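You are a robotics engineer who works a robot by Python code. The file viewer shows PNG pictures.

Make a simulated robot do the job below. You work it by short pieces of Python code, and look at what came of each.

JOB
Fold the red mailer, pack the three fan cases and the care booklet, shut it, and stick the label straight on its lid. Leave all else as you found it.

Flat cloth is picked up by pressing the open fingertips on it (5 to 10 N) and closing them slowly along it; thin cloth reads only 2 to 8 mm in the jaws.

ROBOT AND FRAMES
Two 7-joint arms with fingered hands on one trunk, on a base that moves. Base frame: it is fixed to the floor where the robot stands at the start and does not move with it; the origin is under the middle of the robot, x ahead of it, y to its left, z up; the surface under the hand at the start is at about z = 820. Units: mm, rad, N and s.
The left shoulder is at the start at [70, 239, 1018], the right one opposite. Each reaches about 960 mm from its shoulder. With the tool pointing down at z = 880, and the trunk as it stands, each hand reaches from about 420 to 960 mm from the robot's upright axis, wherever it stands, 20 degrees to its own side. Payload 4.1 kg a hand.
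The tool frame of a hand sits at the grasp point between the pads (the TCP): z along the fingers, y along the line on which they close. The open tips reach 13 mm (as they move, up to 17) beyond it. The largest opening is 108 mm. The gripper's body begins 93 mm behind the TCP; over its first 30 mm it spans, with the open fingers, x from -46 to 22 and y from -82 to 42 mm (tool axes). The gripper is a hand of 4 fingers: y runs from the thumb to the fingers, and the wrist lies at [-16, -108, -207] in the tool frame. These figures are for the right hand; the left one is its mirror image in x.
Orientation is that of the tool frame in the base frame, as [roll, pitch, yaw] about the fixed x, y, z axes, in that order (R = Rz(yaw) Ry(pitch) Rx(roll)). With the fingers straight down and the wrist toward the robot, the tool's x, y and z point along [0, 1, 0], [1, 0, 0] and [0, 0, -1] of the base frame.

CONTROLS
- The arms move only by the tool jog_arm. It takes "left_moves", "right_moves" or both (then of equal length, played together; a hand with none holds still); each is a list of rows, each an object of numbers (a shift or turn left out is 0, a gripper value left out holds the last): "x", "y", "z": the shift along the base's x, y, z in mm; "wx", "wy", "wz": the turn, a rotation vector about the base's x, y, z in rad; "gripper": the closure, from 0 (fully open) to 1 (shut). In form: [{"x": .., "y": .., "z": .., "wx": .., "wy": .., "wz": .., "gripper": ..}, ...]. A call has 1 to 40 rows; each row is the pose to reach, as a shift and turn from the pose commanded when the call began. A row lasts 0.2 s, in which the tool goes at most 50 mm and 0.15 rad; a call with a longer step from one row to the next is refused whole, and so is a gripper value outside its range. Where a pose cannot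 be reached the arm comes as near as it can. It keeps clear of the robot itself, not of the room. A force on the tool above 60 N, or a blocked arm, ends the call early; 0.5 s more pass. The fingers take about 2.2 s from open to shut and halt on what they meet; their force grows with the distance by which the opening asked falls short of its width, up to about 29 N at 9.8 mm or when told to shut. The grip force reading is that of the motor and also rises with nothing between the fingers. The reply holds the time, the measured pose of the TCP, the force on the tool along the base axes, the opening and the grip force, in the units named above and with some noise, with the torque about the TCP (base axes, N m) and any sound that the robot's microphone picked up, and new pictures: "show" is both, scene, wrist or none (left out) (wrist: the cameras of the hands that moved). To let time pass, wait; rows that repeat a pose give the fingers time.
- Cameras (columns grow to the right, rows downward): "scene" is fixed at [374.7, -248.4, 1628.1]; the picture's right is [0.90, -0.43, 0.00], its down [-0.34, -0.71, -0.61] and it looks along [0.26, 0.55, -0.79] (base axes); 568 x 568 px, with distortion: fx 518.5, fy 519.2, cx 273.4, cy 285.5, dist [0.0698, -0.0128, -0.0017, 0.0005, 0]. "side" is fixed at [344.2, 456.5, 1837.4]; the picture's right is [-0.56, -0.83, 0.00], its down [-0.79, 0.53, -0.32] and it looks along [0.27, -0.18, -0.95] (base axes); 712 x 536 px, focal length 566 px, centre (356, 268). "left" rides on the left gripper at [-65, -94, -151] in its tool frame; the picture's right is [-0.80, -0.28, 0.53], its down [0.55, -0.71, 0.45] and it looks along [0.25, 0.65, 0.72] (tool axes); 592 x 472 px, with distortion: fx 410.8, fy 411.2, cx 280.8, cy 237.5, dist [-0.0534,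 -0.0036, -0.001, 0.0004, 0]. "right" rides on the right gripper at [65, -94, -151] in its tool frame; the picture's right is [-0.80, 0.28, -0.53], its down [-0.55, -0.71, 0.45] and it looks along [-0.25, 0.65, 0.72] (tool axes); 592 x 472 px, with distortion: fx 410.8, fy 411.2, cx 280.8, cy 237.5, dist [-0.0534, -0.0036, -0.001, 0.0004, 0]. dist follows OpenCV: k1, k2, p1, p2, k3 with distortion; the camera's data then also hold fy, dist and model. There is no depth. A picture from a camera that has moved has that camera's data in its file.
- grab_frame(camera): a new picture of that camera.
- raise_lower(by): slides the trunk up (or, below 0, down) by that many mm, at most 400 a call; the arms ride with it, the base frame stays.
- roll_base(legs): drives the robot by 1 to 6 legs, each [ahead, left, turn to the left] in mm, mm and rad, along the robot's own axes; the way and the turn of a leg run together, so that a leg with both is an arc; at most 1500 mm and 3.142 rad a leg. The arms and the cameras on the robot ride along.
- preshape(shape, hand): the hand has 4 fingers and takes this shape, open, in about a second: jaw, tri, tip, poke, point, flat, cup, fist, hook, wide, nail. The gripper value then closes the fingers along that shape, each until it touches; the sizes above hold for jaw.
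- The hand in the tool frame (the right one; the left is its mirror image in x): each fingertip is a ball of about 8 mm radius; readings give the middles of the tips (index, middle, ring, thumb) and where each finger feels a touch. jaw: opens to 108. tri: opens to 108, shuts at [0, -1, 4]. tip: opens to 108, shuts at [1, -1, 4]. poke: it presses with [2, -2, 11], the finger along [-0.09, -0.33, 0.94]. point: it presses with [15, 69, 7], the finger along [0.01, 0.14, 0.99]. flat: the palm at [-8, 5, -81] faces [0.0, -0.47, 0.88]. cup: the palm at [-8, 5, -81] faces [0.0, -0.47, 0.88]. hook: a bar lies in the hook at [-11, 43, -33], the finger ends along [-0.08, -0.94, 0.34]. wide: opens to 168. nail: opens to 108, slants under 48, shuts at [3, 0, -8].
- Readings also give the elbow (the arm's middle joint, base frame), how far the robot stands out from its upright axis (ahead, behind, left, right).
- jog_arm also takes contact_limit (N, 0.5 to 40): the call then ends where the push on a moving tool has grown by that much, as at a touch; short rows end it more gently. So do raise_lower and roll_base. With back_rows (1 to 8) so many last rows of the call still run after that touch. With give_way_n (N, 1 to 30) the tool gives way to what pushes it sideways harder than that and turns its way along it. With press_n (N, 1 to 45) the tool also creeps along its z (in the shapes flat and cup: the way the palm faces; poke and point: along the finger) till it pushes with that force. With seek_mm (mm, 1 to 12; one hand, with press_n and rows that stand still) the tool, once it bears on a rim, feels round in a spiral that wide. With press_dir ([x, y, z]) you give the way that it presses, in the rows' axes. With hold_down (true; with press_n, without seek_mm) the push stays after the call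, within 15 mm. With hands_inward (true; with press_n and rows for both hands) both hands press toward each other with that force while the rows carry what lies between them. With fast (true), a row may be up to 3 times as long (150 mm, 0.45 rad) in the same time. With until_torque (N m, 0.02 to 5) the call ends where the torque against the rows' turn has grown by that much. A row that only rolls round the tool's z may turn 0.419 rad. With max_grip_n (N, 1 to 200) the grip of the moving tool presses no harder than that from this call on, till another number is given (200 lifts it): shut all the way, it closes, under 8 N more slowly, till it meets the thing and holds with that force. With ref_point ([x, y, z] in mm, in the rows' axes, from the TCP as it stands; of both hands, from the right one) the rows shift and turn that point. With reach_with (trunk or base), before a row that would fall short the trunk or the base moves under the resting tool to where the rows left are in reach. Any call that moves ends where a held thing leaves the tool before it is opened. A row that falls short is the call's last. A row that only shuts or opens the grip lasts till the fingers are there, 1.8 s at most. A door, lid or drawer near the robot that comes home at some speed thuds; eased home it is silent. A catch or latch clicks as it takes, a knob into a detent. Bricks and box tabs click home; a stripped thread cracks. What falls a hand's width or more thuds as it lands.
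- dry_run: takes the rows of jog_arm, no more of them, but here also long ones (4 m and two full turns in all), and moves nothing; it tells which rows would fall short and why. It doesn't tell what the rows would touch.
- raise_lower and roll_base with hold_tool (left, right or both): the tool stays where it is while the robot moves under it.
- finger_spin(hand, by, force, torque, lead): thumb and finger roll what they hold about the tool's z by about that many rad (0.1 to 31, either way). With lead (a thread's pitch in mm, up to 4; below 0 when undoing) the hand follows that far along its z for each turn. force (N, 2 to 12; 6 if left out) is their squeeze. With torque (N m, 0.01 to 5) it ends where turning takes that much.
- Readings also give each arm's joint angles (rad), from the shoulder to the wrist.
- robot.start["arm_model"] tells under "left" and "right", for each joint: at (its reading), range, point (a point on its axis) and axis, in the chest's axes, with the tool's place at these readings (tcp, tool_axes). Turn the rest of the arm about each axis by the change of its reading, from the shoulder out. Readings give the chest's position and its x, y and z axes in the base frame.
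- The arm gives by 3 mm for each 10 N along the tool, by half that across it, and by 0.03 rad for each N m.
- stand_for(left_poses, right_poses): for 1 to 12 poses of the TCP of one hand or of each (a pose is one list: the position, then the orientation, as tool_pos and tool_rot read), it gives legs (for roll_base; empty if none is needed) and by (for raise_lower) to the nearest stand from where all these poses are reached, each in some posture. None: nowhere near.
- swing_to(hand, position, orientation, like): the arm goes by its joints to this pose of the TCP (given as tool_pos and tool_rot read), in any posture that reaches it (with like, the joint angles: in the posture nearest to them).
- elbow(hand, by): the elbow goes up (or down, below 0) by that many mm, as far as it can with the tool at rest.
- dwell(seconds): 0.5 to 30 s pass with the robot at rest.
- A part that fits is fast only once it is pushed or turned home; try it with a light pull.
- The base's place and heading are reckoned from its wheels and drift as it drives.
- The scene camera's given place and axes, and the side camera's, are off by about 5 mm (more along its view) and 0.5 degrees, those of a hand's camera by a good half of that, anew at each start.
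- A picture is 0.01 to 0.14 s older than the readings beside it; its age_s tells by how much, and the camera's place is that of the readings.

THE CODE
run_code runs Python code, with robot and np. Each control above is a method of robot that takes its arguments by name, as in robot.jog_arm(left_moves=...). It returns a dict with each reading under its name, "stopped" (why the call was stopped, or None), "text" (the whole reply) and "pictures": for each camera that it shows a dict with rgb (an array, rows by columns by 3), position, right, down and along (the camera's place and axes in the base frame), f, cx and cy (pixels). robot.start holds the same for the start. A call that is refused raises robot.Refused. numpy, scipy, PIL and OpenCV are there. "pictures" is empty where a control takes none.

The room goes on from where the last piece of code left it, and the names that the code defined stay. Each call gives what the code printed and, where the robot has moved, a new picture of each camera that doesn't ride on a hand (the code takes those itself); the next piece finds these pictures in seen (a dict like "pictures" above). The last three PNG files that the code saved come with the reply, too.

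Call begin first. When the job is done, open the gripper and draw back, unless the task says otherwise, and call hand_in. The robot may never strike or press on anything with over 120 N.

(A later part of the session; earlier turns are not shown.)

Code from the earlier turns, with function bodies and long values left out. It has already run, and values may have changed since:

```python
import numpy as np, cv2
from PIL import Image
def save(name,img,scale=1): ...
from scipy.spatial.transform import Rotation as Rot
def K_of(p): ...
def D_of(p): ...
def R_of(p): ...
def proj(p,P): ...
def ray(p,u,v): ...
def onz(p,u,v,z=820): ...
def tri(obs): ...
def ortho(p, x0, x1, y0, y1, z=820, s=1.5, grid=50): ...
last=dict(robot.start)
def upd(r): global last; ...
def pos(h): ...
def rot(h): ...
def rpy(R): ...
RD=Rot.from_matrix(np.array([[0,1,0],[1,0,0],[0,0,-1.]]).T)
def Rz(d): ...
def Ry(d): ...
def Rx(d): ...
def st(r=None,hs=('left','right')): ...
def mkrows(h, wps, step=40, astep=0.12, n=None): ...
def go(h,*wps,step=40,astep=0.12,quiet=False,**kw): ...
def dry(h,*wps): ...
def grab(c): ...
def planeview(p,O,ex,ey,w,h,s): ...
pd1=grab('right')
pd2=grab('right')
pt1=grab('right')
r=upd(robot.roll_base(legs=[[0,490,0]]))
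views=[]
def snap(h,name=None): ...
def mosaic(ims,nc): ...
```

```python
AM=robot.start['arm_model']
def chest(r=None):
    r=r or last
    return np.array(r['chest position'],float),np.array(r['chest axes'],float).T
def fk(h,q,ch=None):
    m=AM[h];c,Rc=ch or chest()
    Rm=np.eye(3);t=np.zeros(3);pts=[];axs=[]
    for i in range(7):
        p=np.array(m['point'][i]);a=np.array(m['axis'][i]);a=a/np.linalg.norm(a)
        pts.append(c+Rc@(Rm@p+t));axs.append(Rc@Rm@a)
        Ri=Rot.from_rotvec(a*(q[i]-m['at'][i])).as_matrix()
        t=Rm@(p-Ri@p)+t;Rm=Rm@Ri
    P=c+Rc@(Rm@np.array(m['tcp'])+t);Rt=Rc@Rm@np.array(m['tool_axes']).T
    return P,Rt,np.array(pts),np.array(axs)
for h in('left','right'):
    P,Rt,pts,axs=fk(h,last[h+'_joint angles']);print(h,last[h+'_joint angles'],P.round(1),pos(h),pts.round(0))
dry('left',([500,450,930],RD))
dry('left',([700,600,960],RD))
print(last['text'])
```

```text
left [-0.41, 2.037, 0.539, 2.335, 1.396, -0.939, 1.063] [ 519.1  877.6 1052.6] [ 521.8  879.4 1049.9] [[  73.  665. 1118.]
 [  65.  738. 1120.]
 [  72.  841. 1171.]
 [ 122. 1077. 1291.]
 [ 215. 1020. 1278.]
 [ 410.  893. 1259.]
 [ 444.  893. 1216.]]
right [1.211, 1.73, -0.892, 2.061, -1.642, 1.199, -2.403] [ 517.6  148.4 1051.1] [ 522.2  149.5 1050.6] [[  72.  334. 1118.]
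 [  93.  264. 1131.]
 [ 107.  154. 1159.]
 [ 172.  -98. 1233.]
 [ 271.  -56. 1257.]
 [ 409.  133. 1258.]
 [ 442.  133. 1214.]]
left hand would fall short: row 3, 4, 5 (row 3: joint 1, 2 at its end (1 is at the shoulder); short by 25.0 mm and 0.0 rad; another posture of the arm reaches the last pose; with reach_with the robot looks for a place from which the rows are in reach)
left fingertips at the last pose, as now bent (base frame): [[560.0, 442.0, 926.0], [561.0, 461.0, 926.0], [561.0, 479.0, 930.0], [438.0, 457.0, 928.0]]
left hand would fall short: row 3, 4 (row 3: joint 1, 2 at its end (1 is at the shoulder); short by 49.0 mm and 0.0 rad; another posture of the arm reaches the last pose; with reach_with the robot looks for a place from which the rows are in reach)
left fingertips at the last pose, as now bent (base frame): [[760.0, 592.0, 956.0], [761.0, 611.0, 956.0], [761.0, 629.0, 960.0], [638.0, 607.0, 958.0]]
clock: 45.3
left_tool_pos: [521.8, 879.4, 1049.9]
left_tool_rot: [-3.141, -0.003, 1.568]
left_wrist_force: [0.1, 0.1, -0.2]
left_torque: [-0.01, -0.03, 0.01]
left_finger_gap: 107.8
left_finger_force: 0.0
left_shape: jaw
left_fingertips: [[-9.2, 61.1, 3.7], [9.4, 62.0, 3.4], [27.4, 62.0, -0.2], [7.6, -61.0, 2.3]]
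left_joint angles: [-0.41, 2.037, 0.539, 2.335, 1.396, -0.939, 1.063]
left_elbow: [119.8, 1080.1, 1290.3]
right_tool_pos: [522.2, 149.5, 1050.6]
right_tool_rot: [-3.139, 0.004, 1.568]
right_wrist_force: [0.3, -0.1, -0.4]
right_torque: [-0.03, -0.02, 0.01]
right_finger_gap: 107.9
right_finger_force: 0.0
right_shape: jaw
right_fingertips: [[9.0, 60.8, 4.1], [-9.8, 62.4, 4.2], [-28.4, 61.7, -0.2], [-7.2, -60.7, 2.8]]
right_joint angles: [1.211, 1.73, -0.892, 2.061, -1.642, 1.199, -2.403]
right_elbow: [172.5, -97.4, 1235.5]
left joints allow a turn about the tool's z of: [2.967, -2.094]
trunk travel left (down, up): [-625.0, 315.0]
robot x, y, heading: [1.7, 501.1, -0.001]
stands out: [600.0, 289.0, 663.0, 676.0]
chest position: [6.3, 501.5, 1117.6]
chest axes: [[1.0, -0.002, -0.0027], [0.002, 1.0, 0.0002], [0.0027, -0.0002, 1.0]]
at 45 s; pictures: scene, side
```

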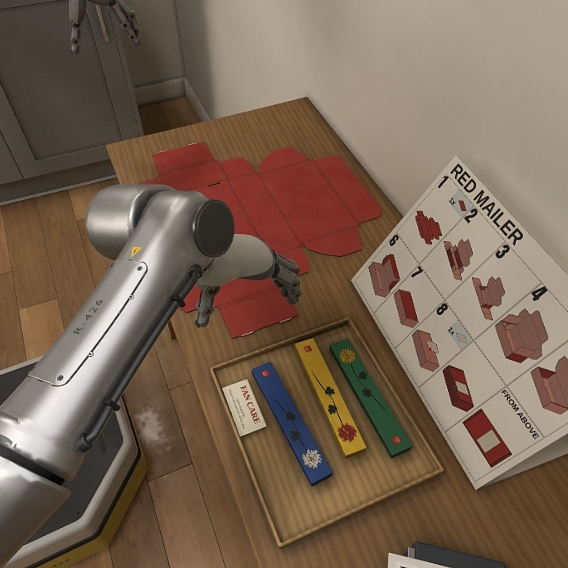

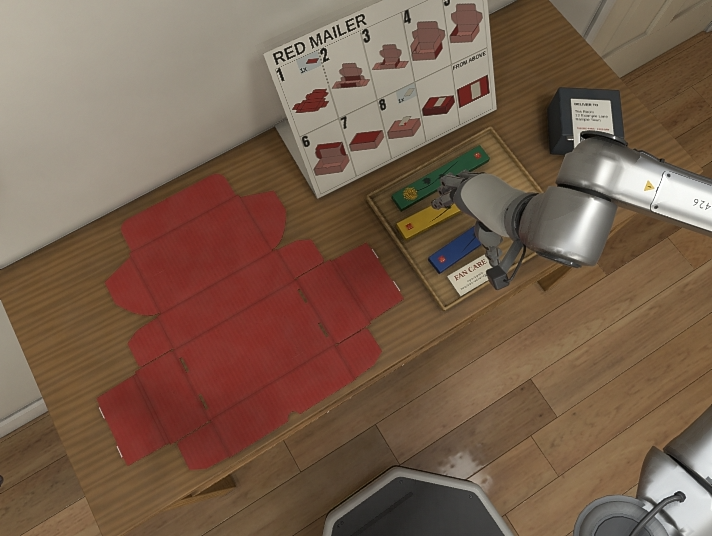

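```python
from scipy.optimize import least_squares
def ik(h,P,Rt,q0=None,qpref=None,w=0.02,ch=None):
    rg=np.array(AM[h]['range']);q0=np.array(last[h+'_joint angles'] if q0 is None else q0,float)
    mid=rg.mean(1);half=(rg[:,1]-rg[:,0])/2
    Rm=Rt.as_matrix();P=np.array(P,float)
    def f(q):
        p,Rr,pts,_=fk(h,q,ch)
        e=np.r_[(p-P)/2,Rot.from_matrix(Rr@Rm.T).as_rotvec()*100]
        reg=((q-mid)/half)**3*0.3
        if qpref is not None: reg=np.r_[reg,(q-qpref)*w*10]
        return np.r_[e,reg]
    s=least_squares(f,np.clip(q0,rg[:,0]+.06,rg[:,1]-.06),bounds=(rg[:,0]+.05,rg[:,1]-.05),max_nfev=80)
    p,Rr,pts,_=fk(h,s.x,ch)
    return s.x,np.linalg.norm(p-P),np.degrees(np.linalg.norm(Rot.from_matrix(Rr@Rm.T).as_rotvec())),pts
def ikall(h,P,Rt,n=12,ch=None,show=True):
    rg=np.array(AM[h]['range']);out=[];rs=np.random.RandomState(0)
    for i in range(n):
        q,e,a,pts=ik(h,P,Rt,rg[:,0]+(rg[:,1]-rg[:,0])*(0.15+0.7*rs.rand(7)),ch=ch)
        if e<2 and a<1 and not any(np.abs(q-o[0]).max()<0.2 for o in out): out.append((q,pts))
    if show:
        for q,pts in out: print(h,q.round(2),'elbow',pts[3].round(),'wrist',pts[5].round())
    return out
ikall('left',[600,550,900],RD);ikall('right',[600,450,900],RD)
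ikall('left',[520,880,1050],RD)
```

```text
left [ 0.64 -0.32 -0.21  1.93 -0.41 -1.96  0.23] elbow [295. 588. 836.] wrist [ 492.  566. 1107.]
left [ 1.82  0.82 -1.94  2.2   0.86 -1.13  2.03] elbow [ 434.  865. 1264.] wrist [ 492.  566. 1107.]
left [ 0.62 -0.35  0.15  2.1   2.71  1.96  2.95] elbow [291. 588. 834.] wrist [ 492.  568. 1108.]
left [ 1.27  0.77 -1.29  2.18  0.76 -1.59  1.66] elbow [ 436.  903. 1085.] wrist [ 492.  566. 1107.]
left [ 1.75  0.8  -1.66  1.86 -2.04  1.16 -1.55] elbow [ 440.  863. 1248.] wrist [ 492.  566. 1107.]
left [ 1.5   0.81 -1.32  1.87 -2.15  1.39 -1.7 ] elbow [ 444.  890. 1168.] wrist [ 492.  566. 1107.]
left [ 1.06  0.65 -1.04  2.16  0.65 -1.77  1.47] elbow [ 423.  884. 1003.] wrist [ 492.  566. 1107.]
right [ 0.64 -0.32 -0.22  1.93 -0.41 -1.96  0.24] elbow [295. 411. 836.] wrist [ 492.  434. 1107.]
right [ 1.83  0.81 -1.95  2.19  0.86 -1.12  2.03] elbow [ 433.  136. 1265.] wrist [ 492.  434. 1107.]
right [ 0.63 -0.35  0.15  2.1   2.71  1.96  2.95] elbow [291. 411. 834.] wrist [ 492.  432. 1108.]
right [ 1.35  0.79 -1.38  2.18  0.79 -1.53  1.71] elbow [ 438.   96. 1111.] wrist [ 492.  434. 1107.]
right [ 1.76  0.8  -1.66  1.85 -2.03  1.16 -1.55] elbow [ 439.  137. 1248.] wrist [ 492.  434. 1107.]
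right [ 1.51  0.8  -1.34  1.87 -2.14  1.38 -1.69] elbow [ 444.  111. 1171.] wrist [ 492.  434. 1107.]
right [ 1.16  0.71 -1.16  2.17  0.71 -1.69  1.56] elbow [ 430.  104. 1040.] wrist [ 492.  434. 1107.]
left [ 0.55  1.68 -0.23  2.39  1.34 -1.3   1.  ] elbow [ 153. 1110. 1183.] wrist [ 412.  896. 1257.]
left [ 2.18 -0.08  2.1   2.42  1.91  1.47  1.24] elbow [ 399.  556. 1304.] wrist [ 412.  896. 1257.]
left [ 1.16  1.8  -0.9   2.02 -1.59  1.12 -2.51] elbow [ 149. 1098. 1241.] wrist [ 412.  896. 1257.]
left [ 2.19 -0.04  2.    2.03 -1.36 -1.43 -1.54] elbow [ 400.  569. 1315.] wrist [ 412.  896. 1257.]
left [-0.38  2.11  0.46  1.93 -1.41  0.85 -2.56] elbow [ 131. 1064. 1312.] wrist [ 412.  896. 1257.]
left [ 0.85  1.75 -0.53  2.   -1.61  1.2  -2.51] elbow [ 156. 1103. 1217.] wrist [ 412.  896. 1257.]
at 45 s; pictures: none, as the robot has not moved
```

```python
def swing(h,P,Rt,like=None):
    kw={} if like is None else dict(like=[float(x) for x in like])
    r=upd(robot.swing_to(hand=h,position=[float(x) for x in P],orientation=[float(x) for x in rpy(Rt)],**kw));st(r,(h,));print(r[h+'_joint angles']);return r
r=swing('left',[520,850,1050],RD,last['right_joint angles'])
```

```text
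t 50.2 stopped: None sound: []
  left [ 520.3  848.7 1049.7] [-1.797e+02  1.000e-01  9.000e+01] F [0.1, -0.2, -0.6] gap 107.9 gf 0.0
[1.162, 1.726, -0.838, 2.063, -1.641, 1.208, -2.402]
at 50 s; pictures: scene, side
```

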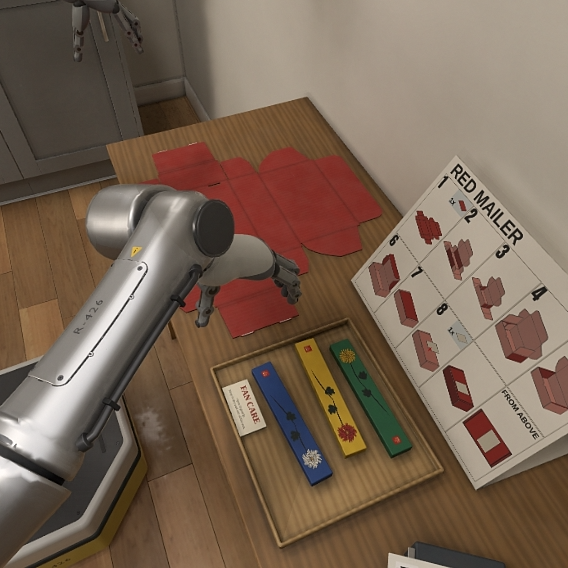

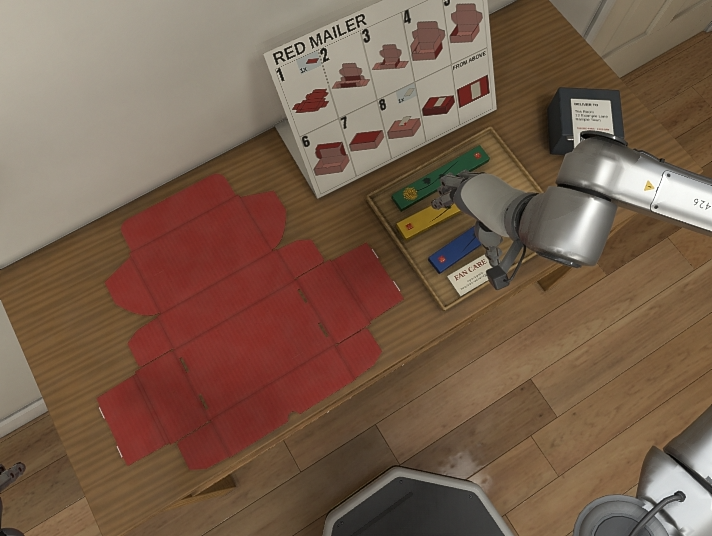

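```python
go('right',([620,330,1000],RD))
RLv=Rz(-75)*Ry(-42)*RD
dry('left',([620,560,1000],RLv))
go('left',([620,560,1000],RLv))
ims=[]
def shape(h,s):
    r=upd(robot.preshape(shape=s,hand=h));return r
def grip(h,g,n=2,**kw):
    r=upd(robot.jog_arm(**{h+'_moves':[dict(gripper=float(g))]*n},**kw));return r
for s_,g in [('jaw',None),('poke',None),('point',None),('flat',None),('hook',None),('nail',0.6)]:
    shape('right',s_)
    if g is not None: grip('right',g)
    print(s_,last['right_fingertips'],last['right_finger_gap'])
    ims.append(grab('left')['rgb'])
save('m1.png',mosaic(ims,3))
```

```text
t 51.8 stopped: None sound: []
  right [ 618.1  332.2 1000.5] [-180.     0.2   89.7] F [-0.1, -0.2, 0.8] gap 107.9 gf 0.0
left hand would fall short: row 3, 4, 5 (row 3: joint 7 at its end (1 is at the shoulder); short by 18.0 mm and 0.087 rad; another posture of the arm reaches the last pose; with reach_with the robot looks for a place from which the rows are in reach)
left fingertips at the last pose, as now bent (base frame): [[623.0, 511.0, 1039.0], [642.0, 515.0, 1040.0], [659.0, 522.0, 1043.0], [615.0, 603.0, 959.0]]
t 53.9 stopped: None sound: []
  left [ 573.7  691.6 1024.2] [156.8   7.2  49.3] F [0.0, 0.8, 0.6] gap 107.9 gf 0.0
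jaw [[9.0, 60.8, 4.1], [-9.8, 62.4, 4.2], [-28.4, 61.7, -0.2], [-7.2, -60.7, 2.8]] 107.9
poke [[2.3, 6.5, 4.7], [-9.3, -4.1, -45.0], [-26.7, -8.1, -55.9], [6.3, -0.7, -41.6]] 0.0
point [[15.3, 69.2, -0.7], [-11.0, -8.3, -59.0], [-27.2, -10.4, -62.5], [10.9, 37.4, -29.2]] 0.0
flat [[13.6, 100.5, -22.5], [-11.2, 110.9, -16.6], [-34.1, 95.2, -16.3], [13.7, 52.9, -29.2]] 103.7
hook [[9.9, 51.0, -13.2], [-11.4, 40.8, -10.0], [-29.8, 36.7, -14.2], [11.9, 44.3, -20.8]] 39.9
nail [[0.9, 28.5, -8.0], [-10.3, -4.4, -50.9], [-27.3, -6.4, -59.2], [-1.0, -29.7, -9.5]] 42.2
at 63 s; pictures: scene, side, m1.png
```

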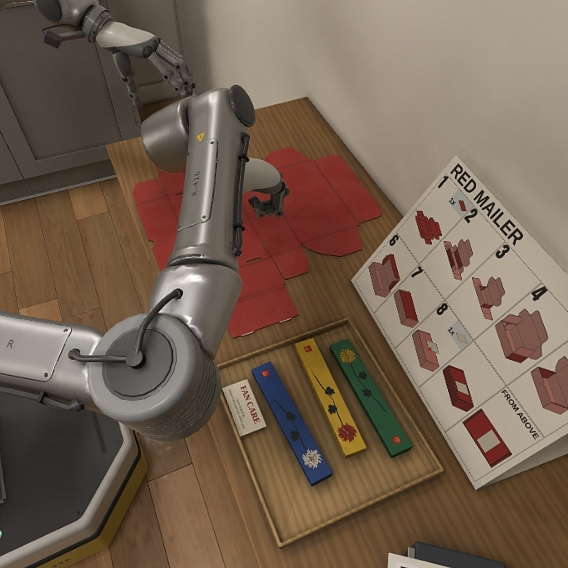

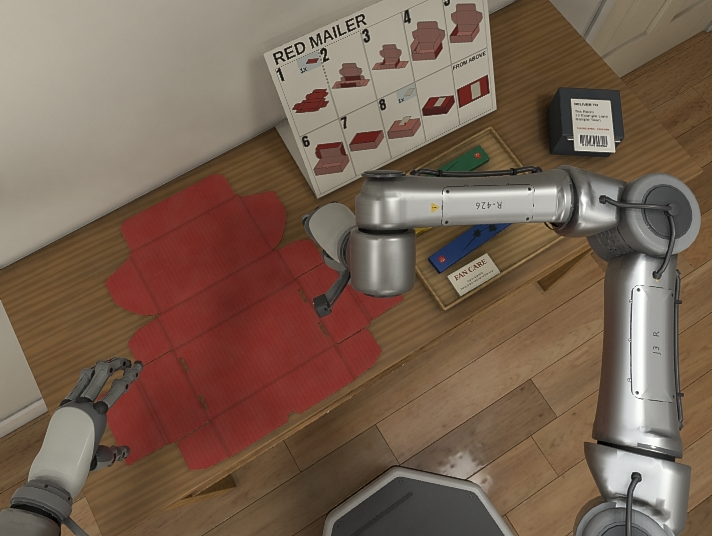

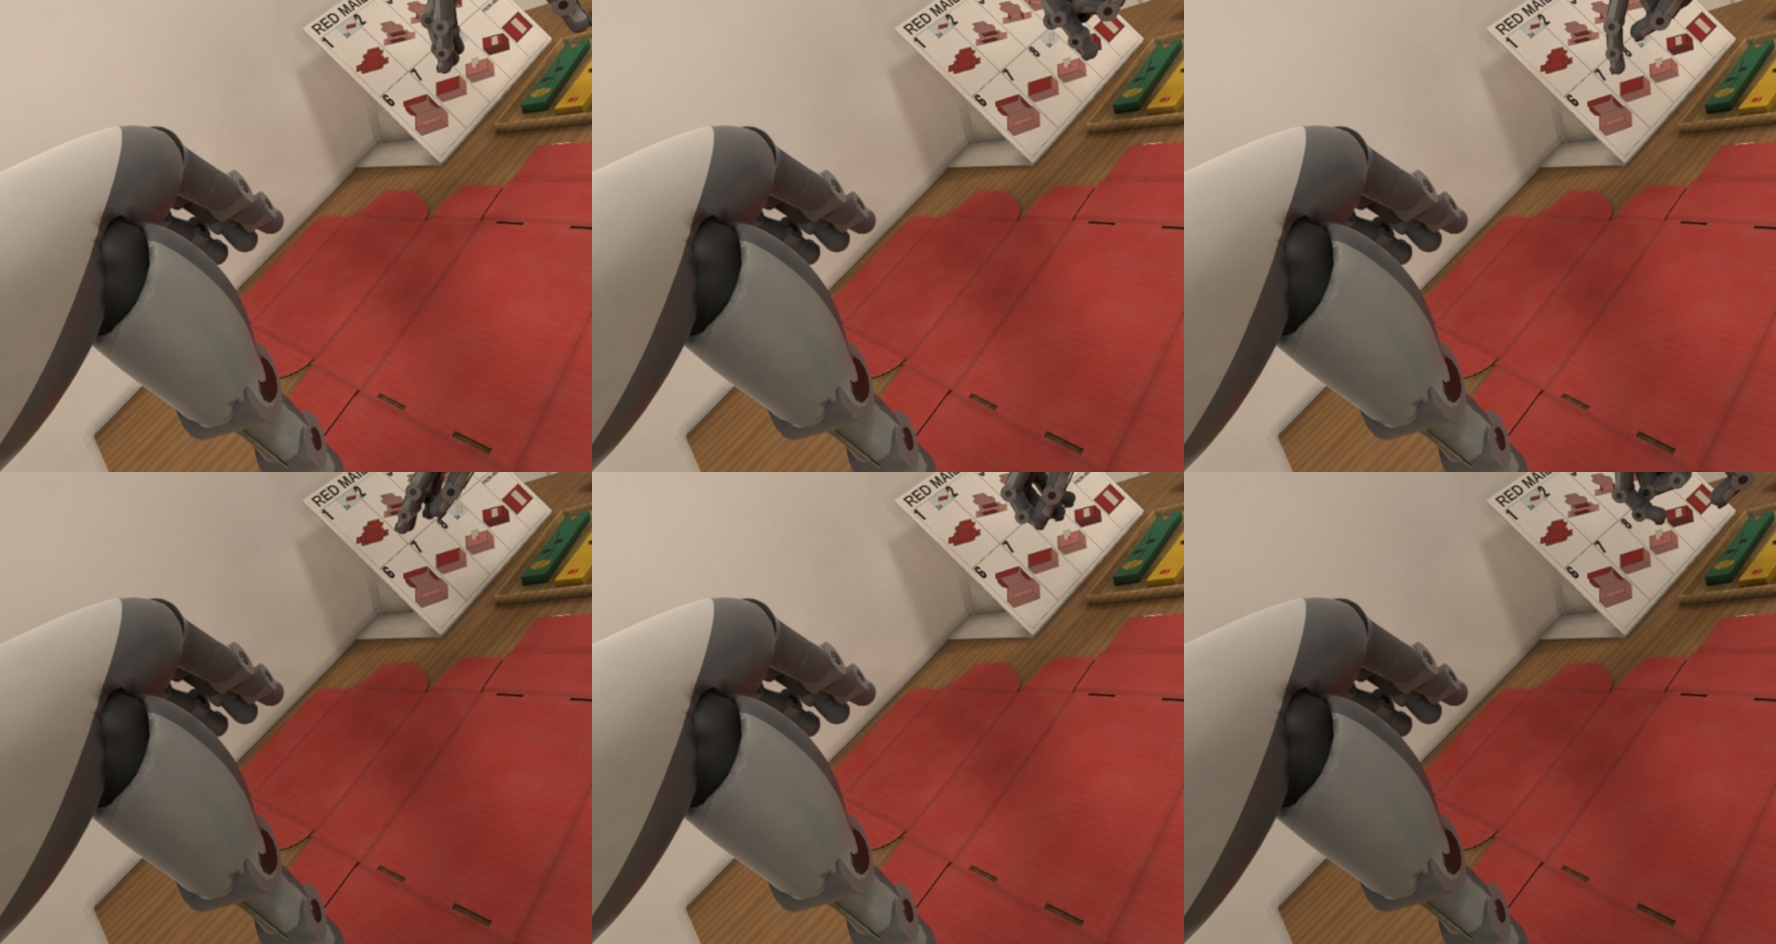

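```python
qA=np.array([1.6,0.8,-1.4,1.87,-2.1,1.3,-1.6]);qB=np.array([1.3,0.8,-1.3,2.1,0.76,-1.5,1.6])
for P in ([600,600,850],[600,750,850],[800,700,850]):
  for yaw in (30,0,-45,-90,-120):
    o=[]
    for q0 in (qA,qB):
        q,e,a,pts=ik('left',P,Rz(yaw)*RD,q0,qpref=q0)
        o.append(f"{q.round(1)} e{e:.0f} el{pts[3].round()}")
    print(P,yaw,' | '.join(o))
```

```text
[600, 600, 850] 30 [ 1.7  0.8 -1.7  1.8 -2.1  1.5 -1.1] e0 el[ 453.  855. 1203.] | [ 1.4  0.8 -1.5  2.2  0.9 -1.7  2.2] e0 el[ 444.  893. 1115.]
[600, 600, 850] 0 [ 1.5  0.9 -1.5  1.9 -2.2  1.2 -1.6] e0 el[ 428.  918. 1183.] | [ 1.2  0.9 -1.4  2.2  0.7 -1.4  1.7] e0 el[ 410.  947. 1078.]
[600, 600, 850] -45 [ 1.4  1.  -1.5  1.8 -1.8  0.7 -2.8] e0 el[ 395.  972. 1155.] | [ 1.2  1.  -1.3  2.1  0.9 -0.9  0.8] e0 el[ 378.  991. 1089.]
[600, 600, 850] -90 [ 2.1  0.6 -2.5  1.6 -2.8 -0.6 -1.8] e0 el[ 428.  787. 1324.] | [ 1.   0.9 -0.9  1.9  1.7 -1.1 -0.5] e0 el[ 388.  965. 1037.]
[600, 600, 850] -120 [ 2.   0.5 -2.5  1.4 -2.8 -1.  -2.1] e1 el[ 443.  738. 1301.] | [ 1.1  0.8 -1.   1.7  1.9 -1.4 -1.1] e0 el[ 420.  923. 1049.]
[600, 750, 850] 30 [ 1.5  1.1 -1.6  1.9 -2.2  1.4 -1.3] e0 el[ 376.  988. 1193.] | [ 1.2  1.1 -1.4  2.3  0.7 -1.6  2. ] e0 el[ 354. 1017. 1103.]
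[600, 750, 850] 0 [ 1.4  1.3 -1.5  2.  -2.1  1.  -1.9] e0 el[ 334. 1030. 1185.] | [ 1.   1.3 -1.3  2.3  0.7 -1.2  1.5] e0 el[ 309. 1052. 1100.]
[600, 750, 850] -45 [ 1.8  1.3 -2.1  1.8 -1.6  0.3 -3. ] e9 el[ 331. 1012. 1254.] | [ 1.   1.3 -1.2  2.1  1.2 -0.7  0.4] e0 el[ 287. 1067. 1123.]
[600, 750, 850] -90 [ 2.   0.9 -2.5  1.5 -2.8 -0.8 -2. ] e10 el[ 400.  900. 1299.] | [ 0.9  1.1 -0.8  1.8  1.9 -1.2 -0.8] e0 el[ 321. 1035. 1049.]
[600, 750, 850] -120 [ 1.9  0.8 -2.5  1.2 -2.8 -1.2 -2.3] e19 el[ 434.  864. 1260.] | [ 1.1  1.1 -1.   1.6  2.1 -1.5 -1.4] e0 el[ 369. 1001. 1088.]
[800, 700, 850] 30 [ 1.5  0.7 -1.5  1.1 -2.   1.2 -1.8] e0 el[ 456.  865. 1154.] | [ 1.3  0.7 -1.4  1.5  0.8 -1.4  1.6] e0 el[ 444.  888. 1082.]
[800, 700, 850] 0 [ 1.4  0.8 -1.5  1.1 -1.9  0.9 -2.4] e0 el[ 436.  911. 1138.] | [ 1.2  0.8 -1.3  1.5  0.9 -1.1  1.1] e0 el[ 423.  927. 1078.]
[800, 700, 850] -45 [ 1.6  0.9 -1.8  1.3 -1.6  0.4 -3. ] e23 el[ 425.  924. 1185.] | [ 1.1  0.8 -1.   1.3  1.4 -1.  -0.1] e0 el[ 419.  923. 1046.]
[800, 700, 850] -90 [ 1.6  0.3 -2.5  0.1 -2.8 -1.5 -1.7] e5 el[ 478.  742. 1103.] | [ 1.4  0.4 -0.6  0.4  1.6 -1.5 -1.4] e0 el[ 475.  777. 1089.]
[800, 700, 850] -120 [ 1.5  0.3 -2.5  0.1 -2.8 -1.7 -2.1] e27 el[ 478.  738. 1099.] | [ 1.4  0.4 -0.7  0.4  1.6 -1.7 -1.8] e21 el[ 477.  760. 1097.]
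at 63 s; pictures: none, as the robot has not moved
```

```python
def go(h,*wps,step=40,astep=0.12,quiet=False,check=True,**kw):
    rows=mkrows(h,wps,step,astep)
    assert len(rows)<=40,len(rows)
    if check:
        d=robot.dry_run(**{h+'_moves':rows})
        if 'fall short' in d['text'] and 'would fall short' in d['text']:
            raise RuntimeError(d['text'])
    r=upd(robot.jog_arm(**{h+'_moves':rows},**kw))
    if not quiet: st(r,(h,))
    return r
np.set_printoptions(suppress=True,linewidth=160)
d=dry('left',([520,850,1080],RD));print(d.keys())
go('left',([520,850,1080],RD))
shape('right','jaw')
go('right',([520,170,1080],RD))
for h,P in(('left',[520,850,1080]),('right',[520,170,1080])):
    q,e,a,pts=ik(h,P,RD,[1.1,1.6,-0.9,2.3,1.2,-1.2,1.2],qpref=np.array([1.3,1.6,-1.1,2.3,1.2,-1.2,1.2]));print(q,e,pts[3])
    swing(h,P,RD,q)
```

```text
every row is in reach
left fingertips at the last pose, as now bent (base frame): [[582.0, 841.0, 1075.0], [583.0, 860.0, 1075.0], [583.0, 878.0, 1079.0], [460.0, 857.0, 1077.0]]
dict_keys(['stopped', 'text', 'every row is in reach', 'left fingertips at the last pose, as now bent (base frame)', 'pictures'])
t 64.6 stopped: None sound: []
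  left [ 519.7  850.8 1079.7] [-179.7    0.2   89.8] F [-0.8, 0.5, 0.4] gap 107.9 gf 0.1
t 67.9 stopped: None sound: []
  right [ 518.   169.  1079.8] [179.9  -0.1  90.3] F [-0.5, 0.6, -0.1] gap 107.9 gf 0.2
[ 1.31739168  1.78266428 -0.9847271   2.41597724  1.42219405 -1.21662034  1.08349231] 0.0019115936749601614 [ 157.07543894 1093.2654429  1243.85697033]
t 73.3 stopped: None sound: []
  left [ 519.9  849.8 1079. ] [-180.     0.3   90.2] F [0.0, -0.7, 0.1] gap 107.9 gf 0.1
[1.248, 1.777, -0.897, 2.428, 1.424, -1.236, 1.1]
[ 1.35242303  1.71780501 -0.99294293  2.4392577   1.39637986 -1.27122266  1.15390034] 0.0021026440707097964 [ 178.25988225  -94.26664912 1239.39731924]
t 77.6 stopped: None sound: []
  right [ 519.3  170.3 1080.3] [-179.9   -0.2   90. ] F [-0.3, -0.8, -0.2] gap 107.9 gf 0.0
[1.349, 1.735, -0.972, 2.44, 1.422, -1.269, 1.141]
at 78 s; pictures: scene, side
```

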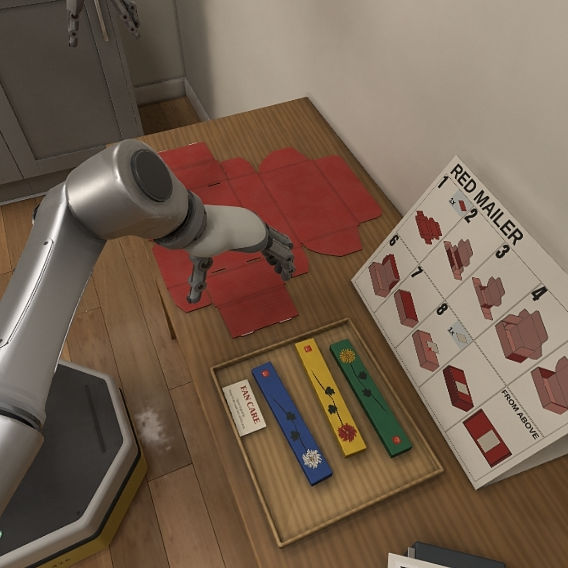

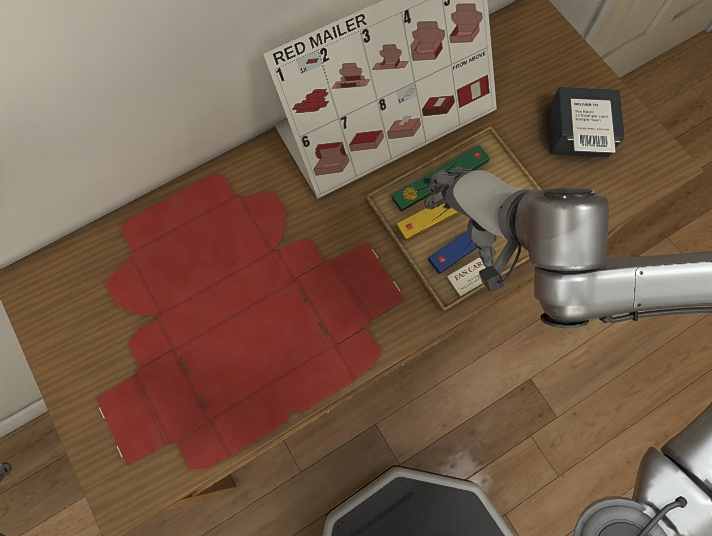

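```python
go('right',([620,380,960],RD))
go('left',([620,560,1000],RLv))
ims=[]
for s_,g in [('jaw',None),('poke',None),('point',None),('flat',None),('hook',None),('nail',0.6)]:
    shape('right',s_)
    if g is not None: grip('right',g)
    upd(robot.dwell(seconds=0.6))
    print(s_,last['right_fingertips'],last['right_finger_gap'])
    ims.append(grab('left')['rgb'])
save('m1.png',mosaic(ims,3))
```

```text
t 80.3 stopped: None sound: []
  right [622.6 379.5 962.6] [-180.     0.1   89.9] F [0.8, 0.2, 0.8] gap 107.9 gf 0.2
t 83.5 stopped: None sound: []
  left [ 619.1  558.4 1001.4] [138.   -0.3  15.2] F [-0.2, -0.4, 0.4] gap 107.9 gf 0.0
jaw [[8.3, 59.2, 5.1], [-9.0, 62.9, 4.5], [-26.6, 62.2, 0.0], [-6.8, -60.8, 2.4]] 107.9
poke [[1.6, -0.5, 3.0], [-9.6, -3.5, -50.7], [-26.7, -6.3, -60.3], [6.0, -3.1, -44.6]] 0.0
point [[15.0, 67.3, 0.0], [-10.7, -7.0, -60.4], [-27.0, -9.5, -68.3], [10.6, 33.7, -29.6]] 0.0
flat [[12.3, 103.4, -26.6], [-12.0, 114.1, -20.8], [-35.5, 105.0, -25.5], [13.3, 53.6, -29.5]] 103.8
hook [[8.6, 53.2, -13.3], [-11.2, 40.6, -11.6], [-31.1, 33.0, -17.8], [11.5, 45.3, -22.7]] 40.3
nail [[1.4, 29.0, -7.4], [-9.0, -4.4, -51.5], [-27.0, -7.2, -58.8], [-0.5, -30.4, -8.1]] 41.2
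at 97 s; pictures: scene, side, m1.png
```

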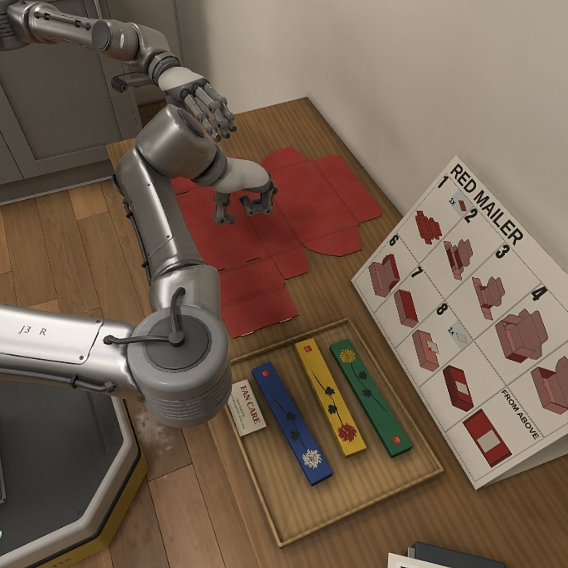

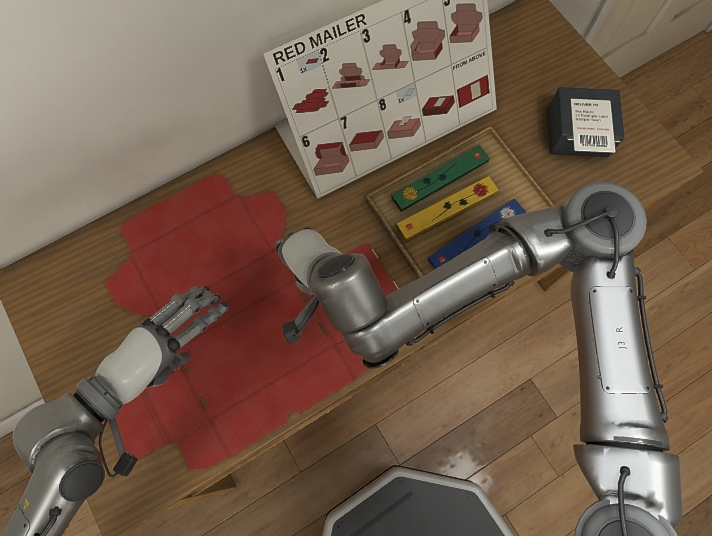

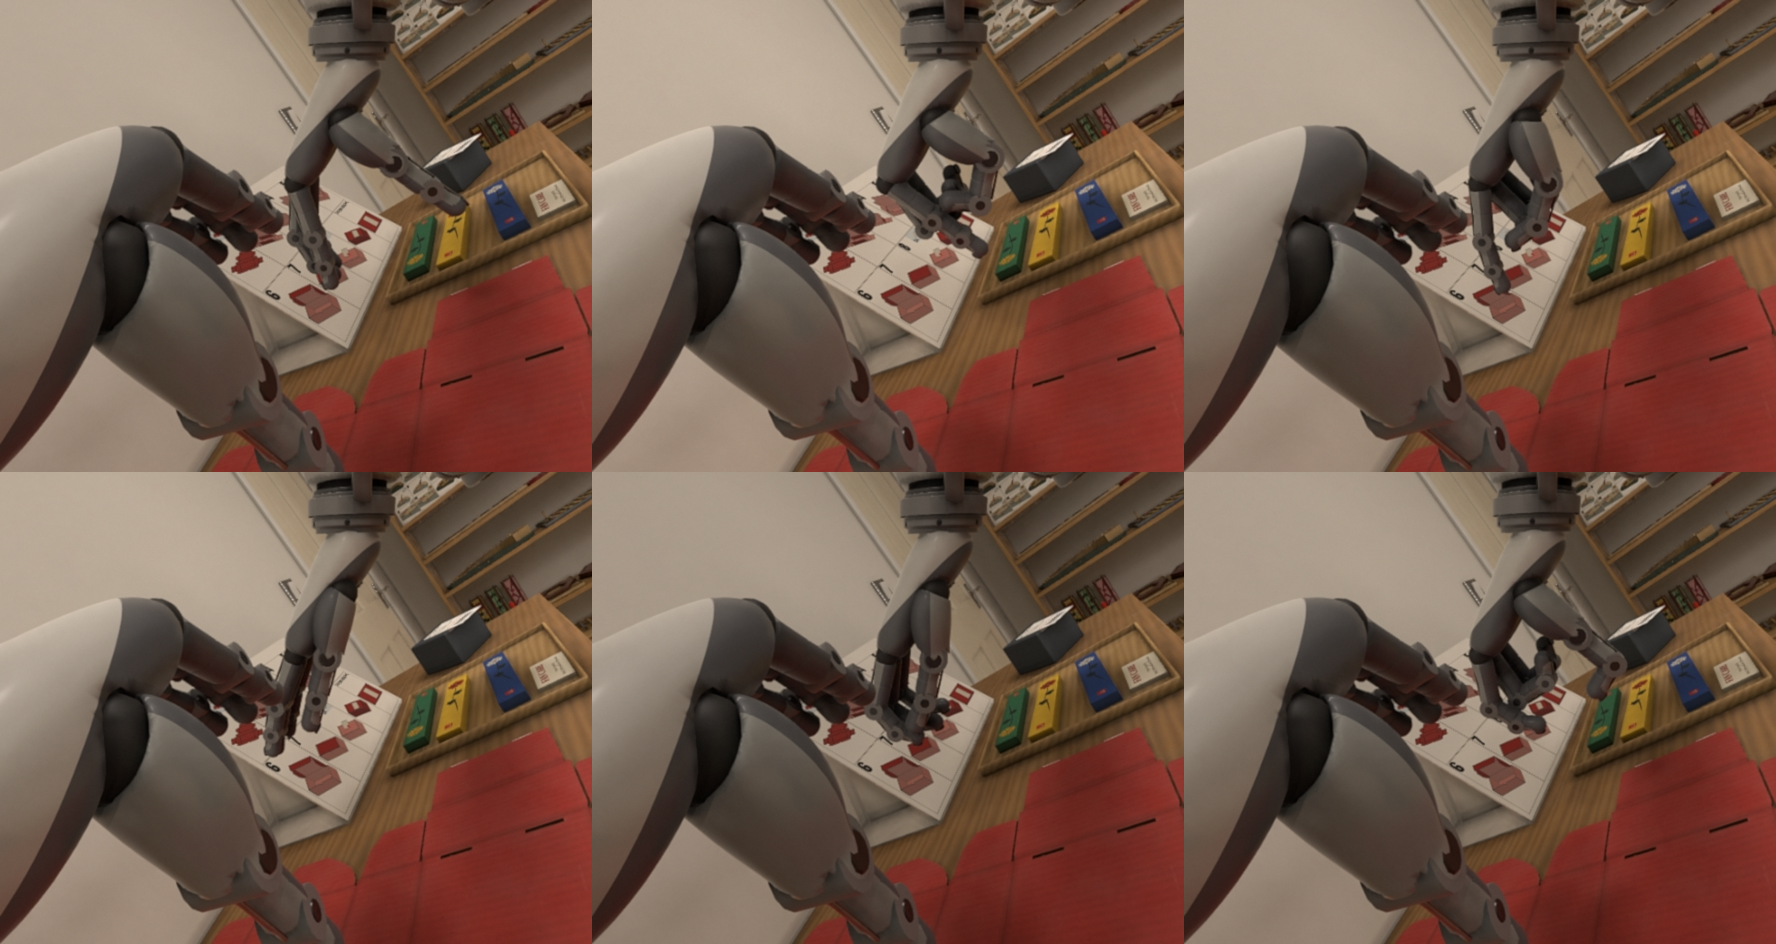

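```python
def crop(img,u0,v0,u1,v1,s=4):
    im=Image.fromarray(img[v0:v1,u0:u1]);return np.array(im.resize((im.width*s,im.height*s),Image.BICUBIC))
pn=grab('right');pl=grab('left')
save('m1.png',mosaic([crop(im,260,130,480,320,3) for im in ims],3))
save('m2.png',pn['rgb'],2)
```

```text
at 97 s; pictures: m1.png, m2.png
```

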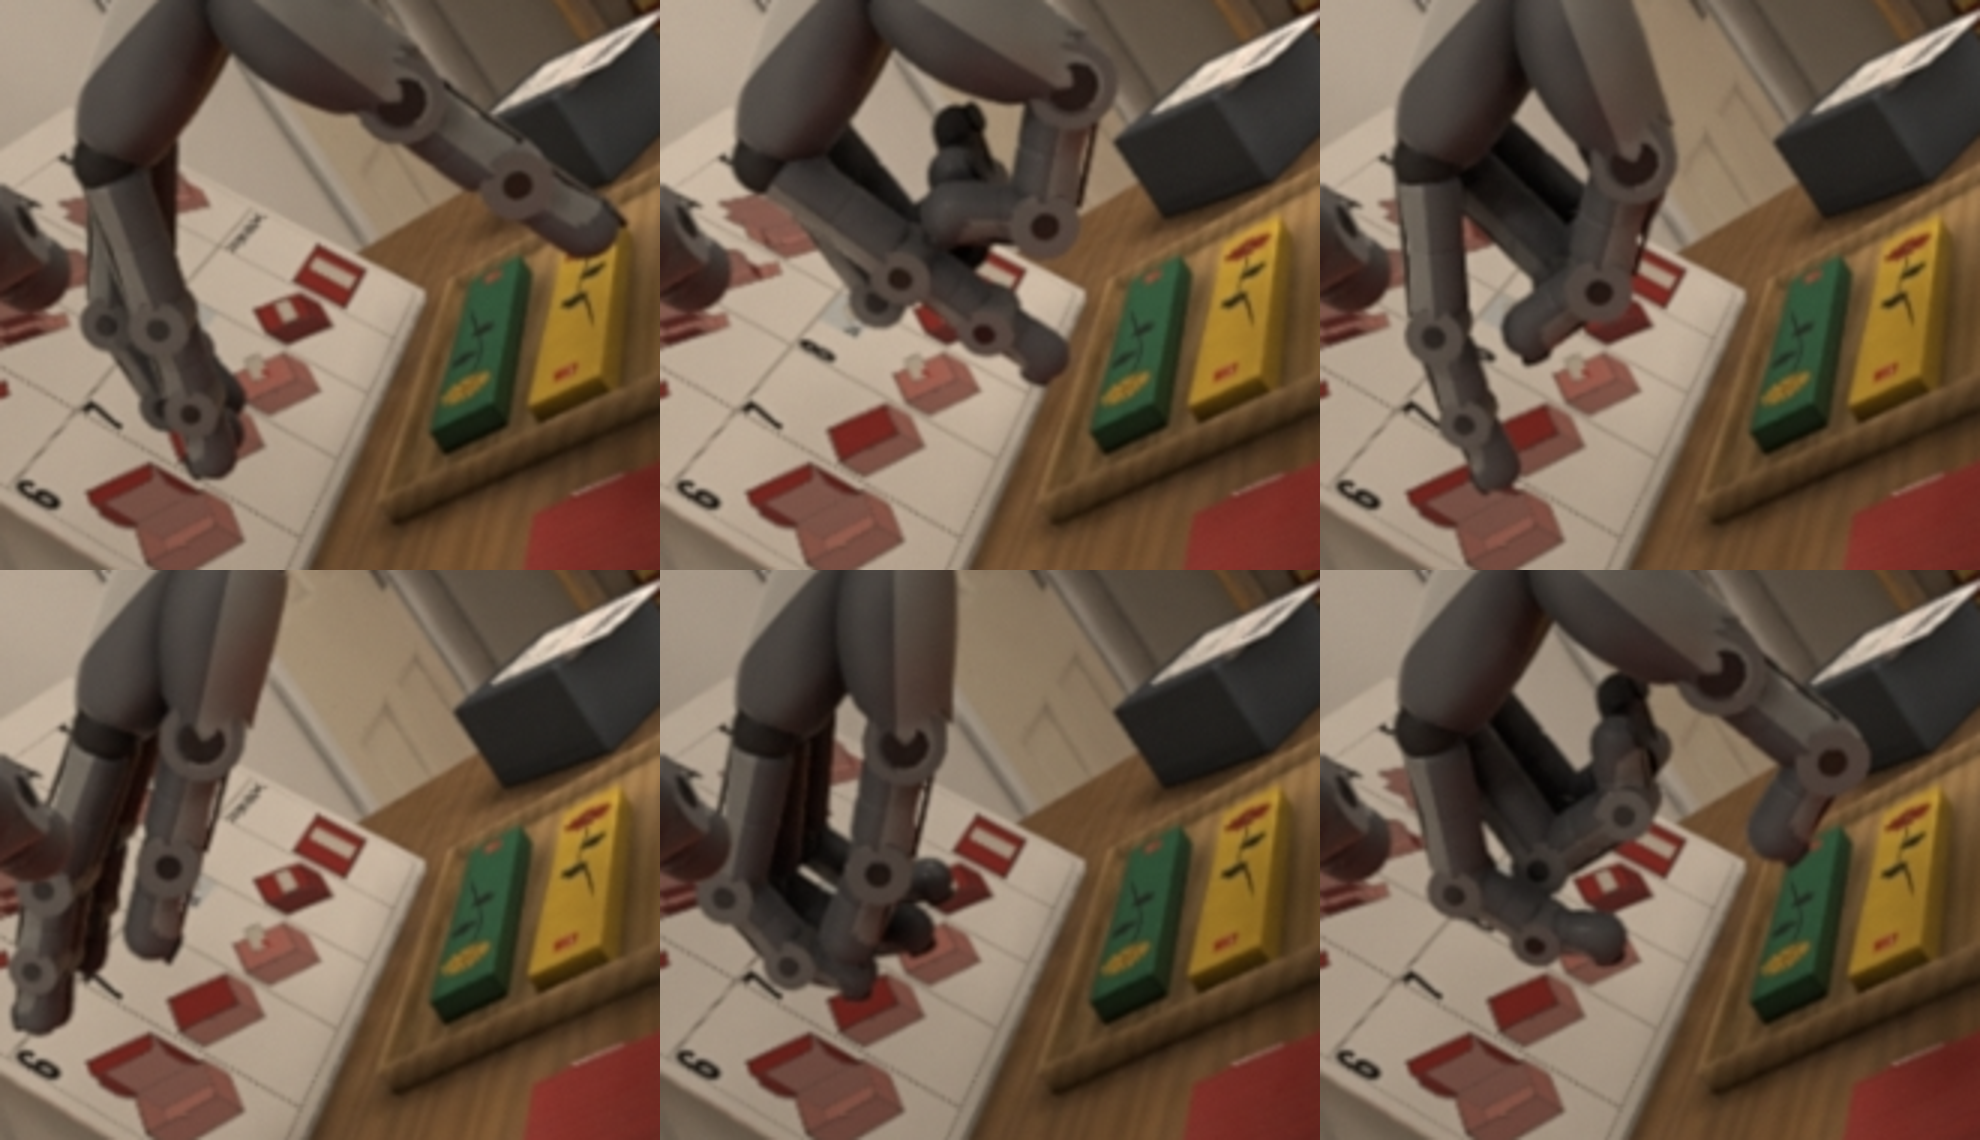

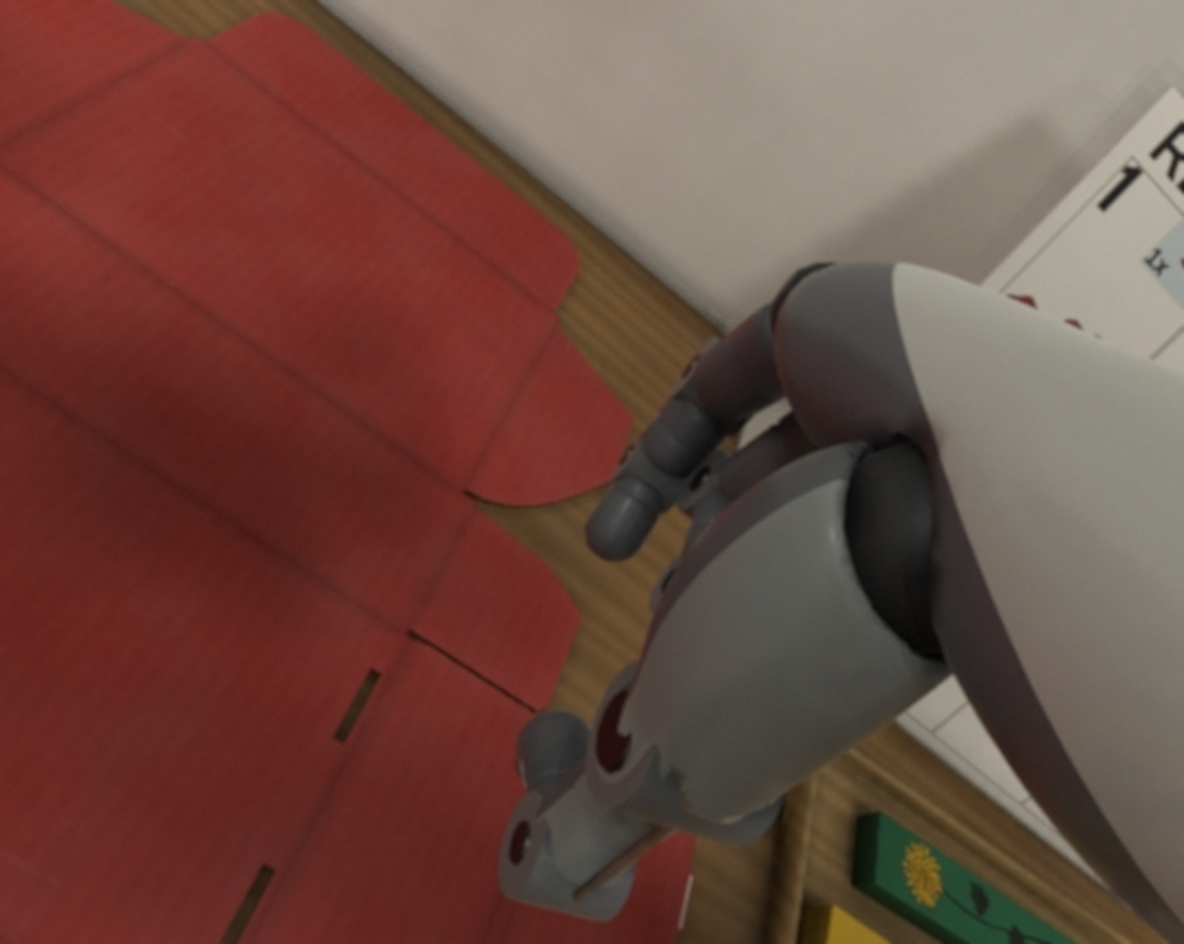

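```python
def tips(h):
    return pos(h)+rot(h).apply(np.array(last[h+'_fingertips'],float))
def tipl(h,i=0): return np.array(last[h+'_fingertips'][i],float)
def tcp_for(h,tipP,R,i=0): return np.array(tipP,float)-R.apply(tipl(h,i))
def gotip(h,*wps,i=0,**kw):
    # wps: (tip position, R)
    out=[];Rc=rot(h)
    for w in wps:
        Rc=w[1] if len(w)>1 and w[1] is not None else Rc
        out.append((tcp_for(h,w[0],Rc,i),Rc)+tuple(w[2:]))
    return go(h,*out,**kw)
def touch(h,d,dist=20,lim=2.0,step=1.5,quiet=True):
    d=np.array(d,float);d/=np.linalg.norm(d);n=min(40,int(np.ceil(dist/step)))
    rows=[dict(zip('xyz',map(float,d*dist*(k+1)/n))) for k in range(n)]
    r=upd(robot.jog_arm(**{h+'_moves':rows},contact_limit=lim))
    return r
go('right',([560,200,1000],RD))
shape('left','poke')
RL=Rz(-45)*RD
gotip('left',([720,770,900],RL))
for xy in ([720,770],[620,750],[600,560]):
    gotip('left',(xy+[845],RL),quiet=True)
    r=touch('left',[0,0,-1],25,lim=2.5,step=1.0)
    upd(robot.dwell(seconds=0.5))
    print(xy,r['stopped'],tips('left')[0].round(1),last['left_wrist_force'],tipl('left'))
    gotip('left',(xy+[860],RL),quiet=True)
print(r['text'])
```

```text
t 98.7 stopped: None sound: []
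  right [558.  199.5 999.5] [-180.     0.1   89.9] F [-0.3, -0.6, 0.6] gap 41.3 gf 0.0
t 102.4 stopped: None sound: []
  left [691.2 796.4 907.4] [180.    0.4  44.9] F [-0.4, 0.4, -0.1] gap 0.0 gf 0.0
[720, 770] stopped in row 20 (left hand): the force on the tool changed by as much as was asked; the commanded pose now lies on the row's line, as far along as the tool got [721.4 770.1 828.6] [1.2, 0.3, 1.4] [-1.6 -0.3  2.8]
[620, 750] stopped in row 16 (left hand): the force on the tool changed by as much as was asked; the commanded pose now lies on the row's line, as far along as the tool got [621.4 749.5 832.7] [0.0, 0.3, 1.0] [-3.1  0.1  2.7]
[600, 560] stopped in row 15 (left hand): the force on the tool changed by as much as was asked; the commanded pose now lies on the row's line, as far along as the tool got [599.  561.  831.9] [0.4, 0.0, 0.2] [-3.4 -0.3  2.7]
clock: 120.1
left_tool_pos: [602.7, 561.7, 834.1]
left_tool_rot: [-3.136, 0.002, 0.783]
left_wrist_force: [0.8, 0.9, 0.0]
left_torque: [-0.03, 0.02, -0.02]
left_finger_gap: 0.0
left_finger_force: 0.1
left_shape: poke
left_fingertips: [[-3.5, -0.7, 2.9], [10.0, -4.0, -51.0], [27.3, -7.7, -59.2], [-6.4, -3.1, -45.2]]
left_joint angles: [1.129, 0.916, -1.306, 2.103, 0.862, -0.956, 0.794]
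left_elbow: [391.8, 962.4, 1064.3]
right_tool_pos: [558.0, 199.2, 999.4]
right_tool_rot: [-3.141, 0.002, 1.569]
right_wrist_force: [-0.8, -0.8, -0.3]
right_torque: [0.01, 0.03, 0.02]
right_finger_gap: 41.3
right_finger_force: 0.0
right_shape: nail
right_fingertips: [[1.4, 29.0, -7.4], [-9.0, -4.4, -51.5], [-27.0, -7.2, -58.8], [-0.5, -30.4, -8.1]]
right_joint angles: [1.161, 1.543, -1.047, 2.428, 1.084, -1.251, 1.286]
right_elbow: [232.6, -89.3, 1194.9]
left joints allow a turn about the tool's z of: [3.665, -2.094]
trunk travel left (down, up): [-629.0, 311.0]
robot x, y, heading: [1.7, 501.1, -0.001]
stands out: [660.0, 289.0, 531.0, 659.0]
chest position: [7.3, 499.3, 1121.8]
chest axes: [[1.0, -0.002, -0.0038], [0.002, 1.0, 0.0007], [0.0038, -0.0007, 1.0]]
stopped in row 15 (left hand): the force on the tool changed by as much as was asked; the commanded pose now lies on the row's line, as far along as the tool got
at 121 s; pictures: scene, side
```

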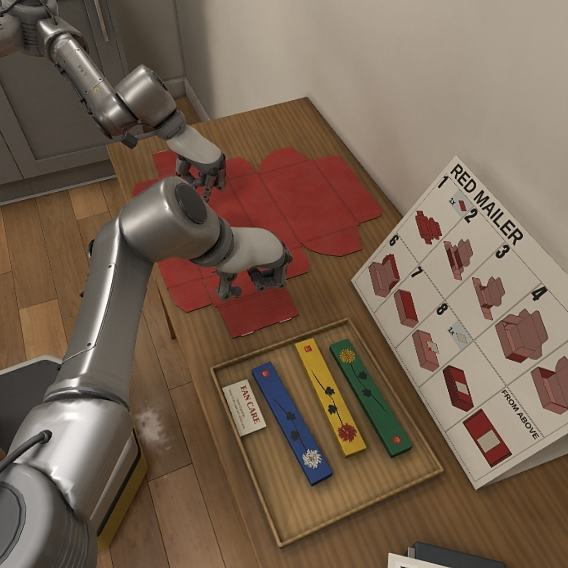

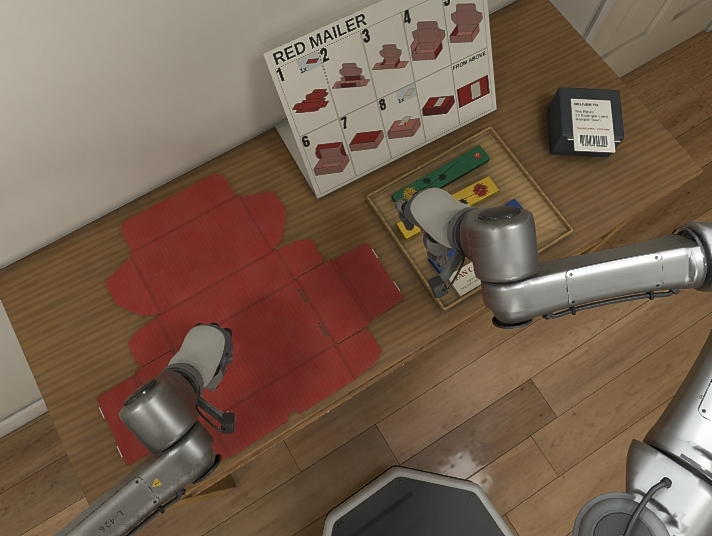

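```python
gotip('left',([600,700,980],RL),quiet=True)
save('o1.png',ortho(views[4],450,980,200,720,z=823,s=2.6,grid=20))
save('o2.png',ortho(views[9],450,980,300,820,z=823,s=2.6,grid=20))
```

```text
at 123 s; pictures: scene, side, o1.png, o2.png
```

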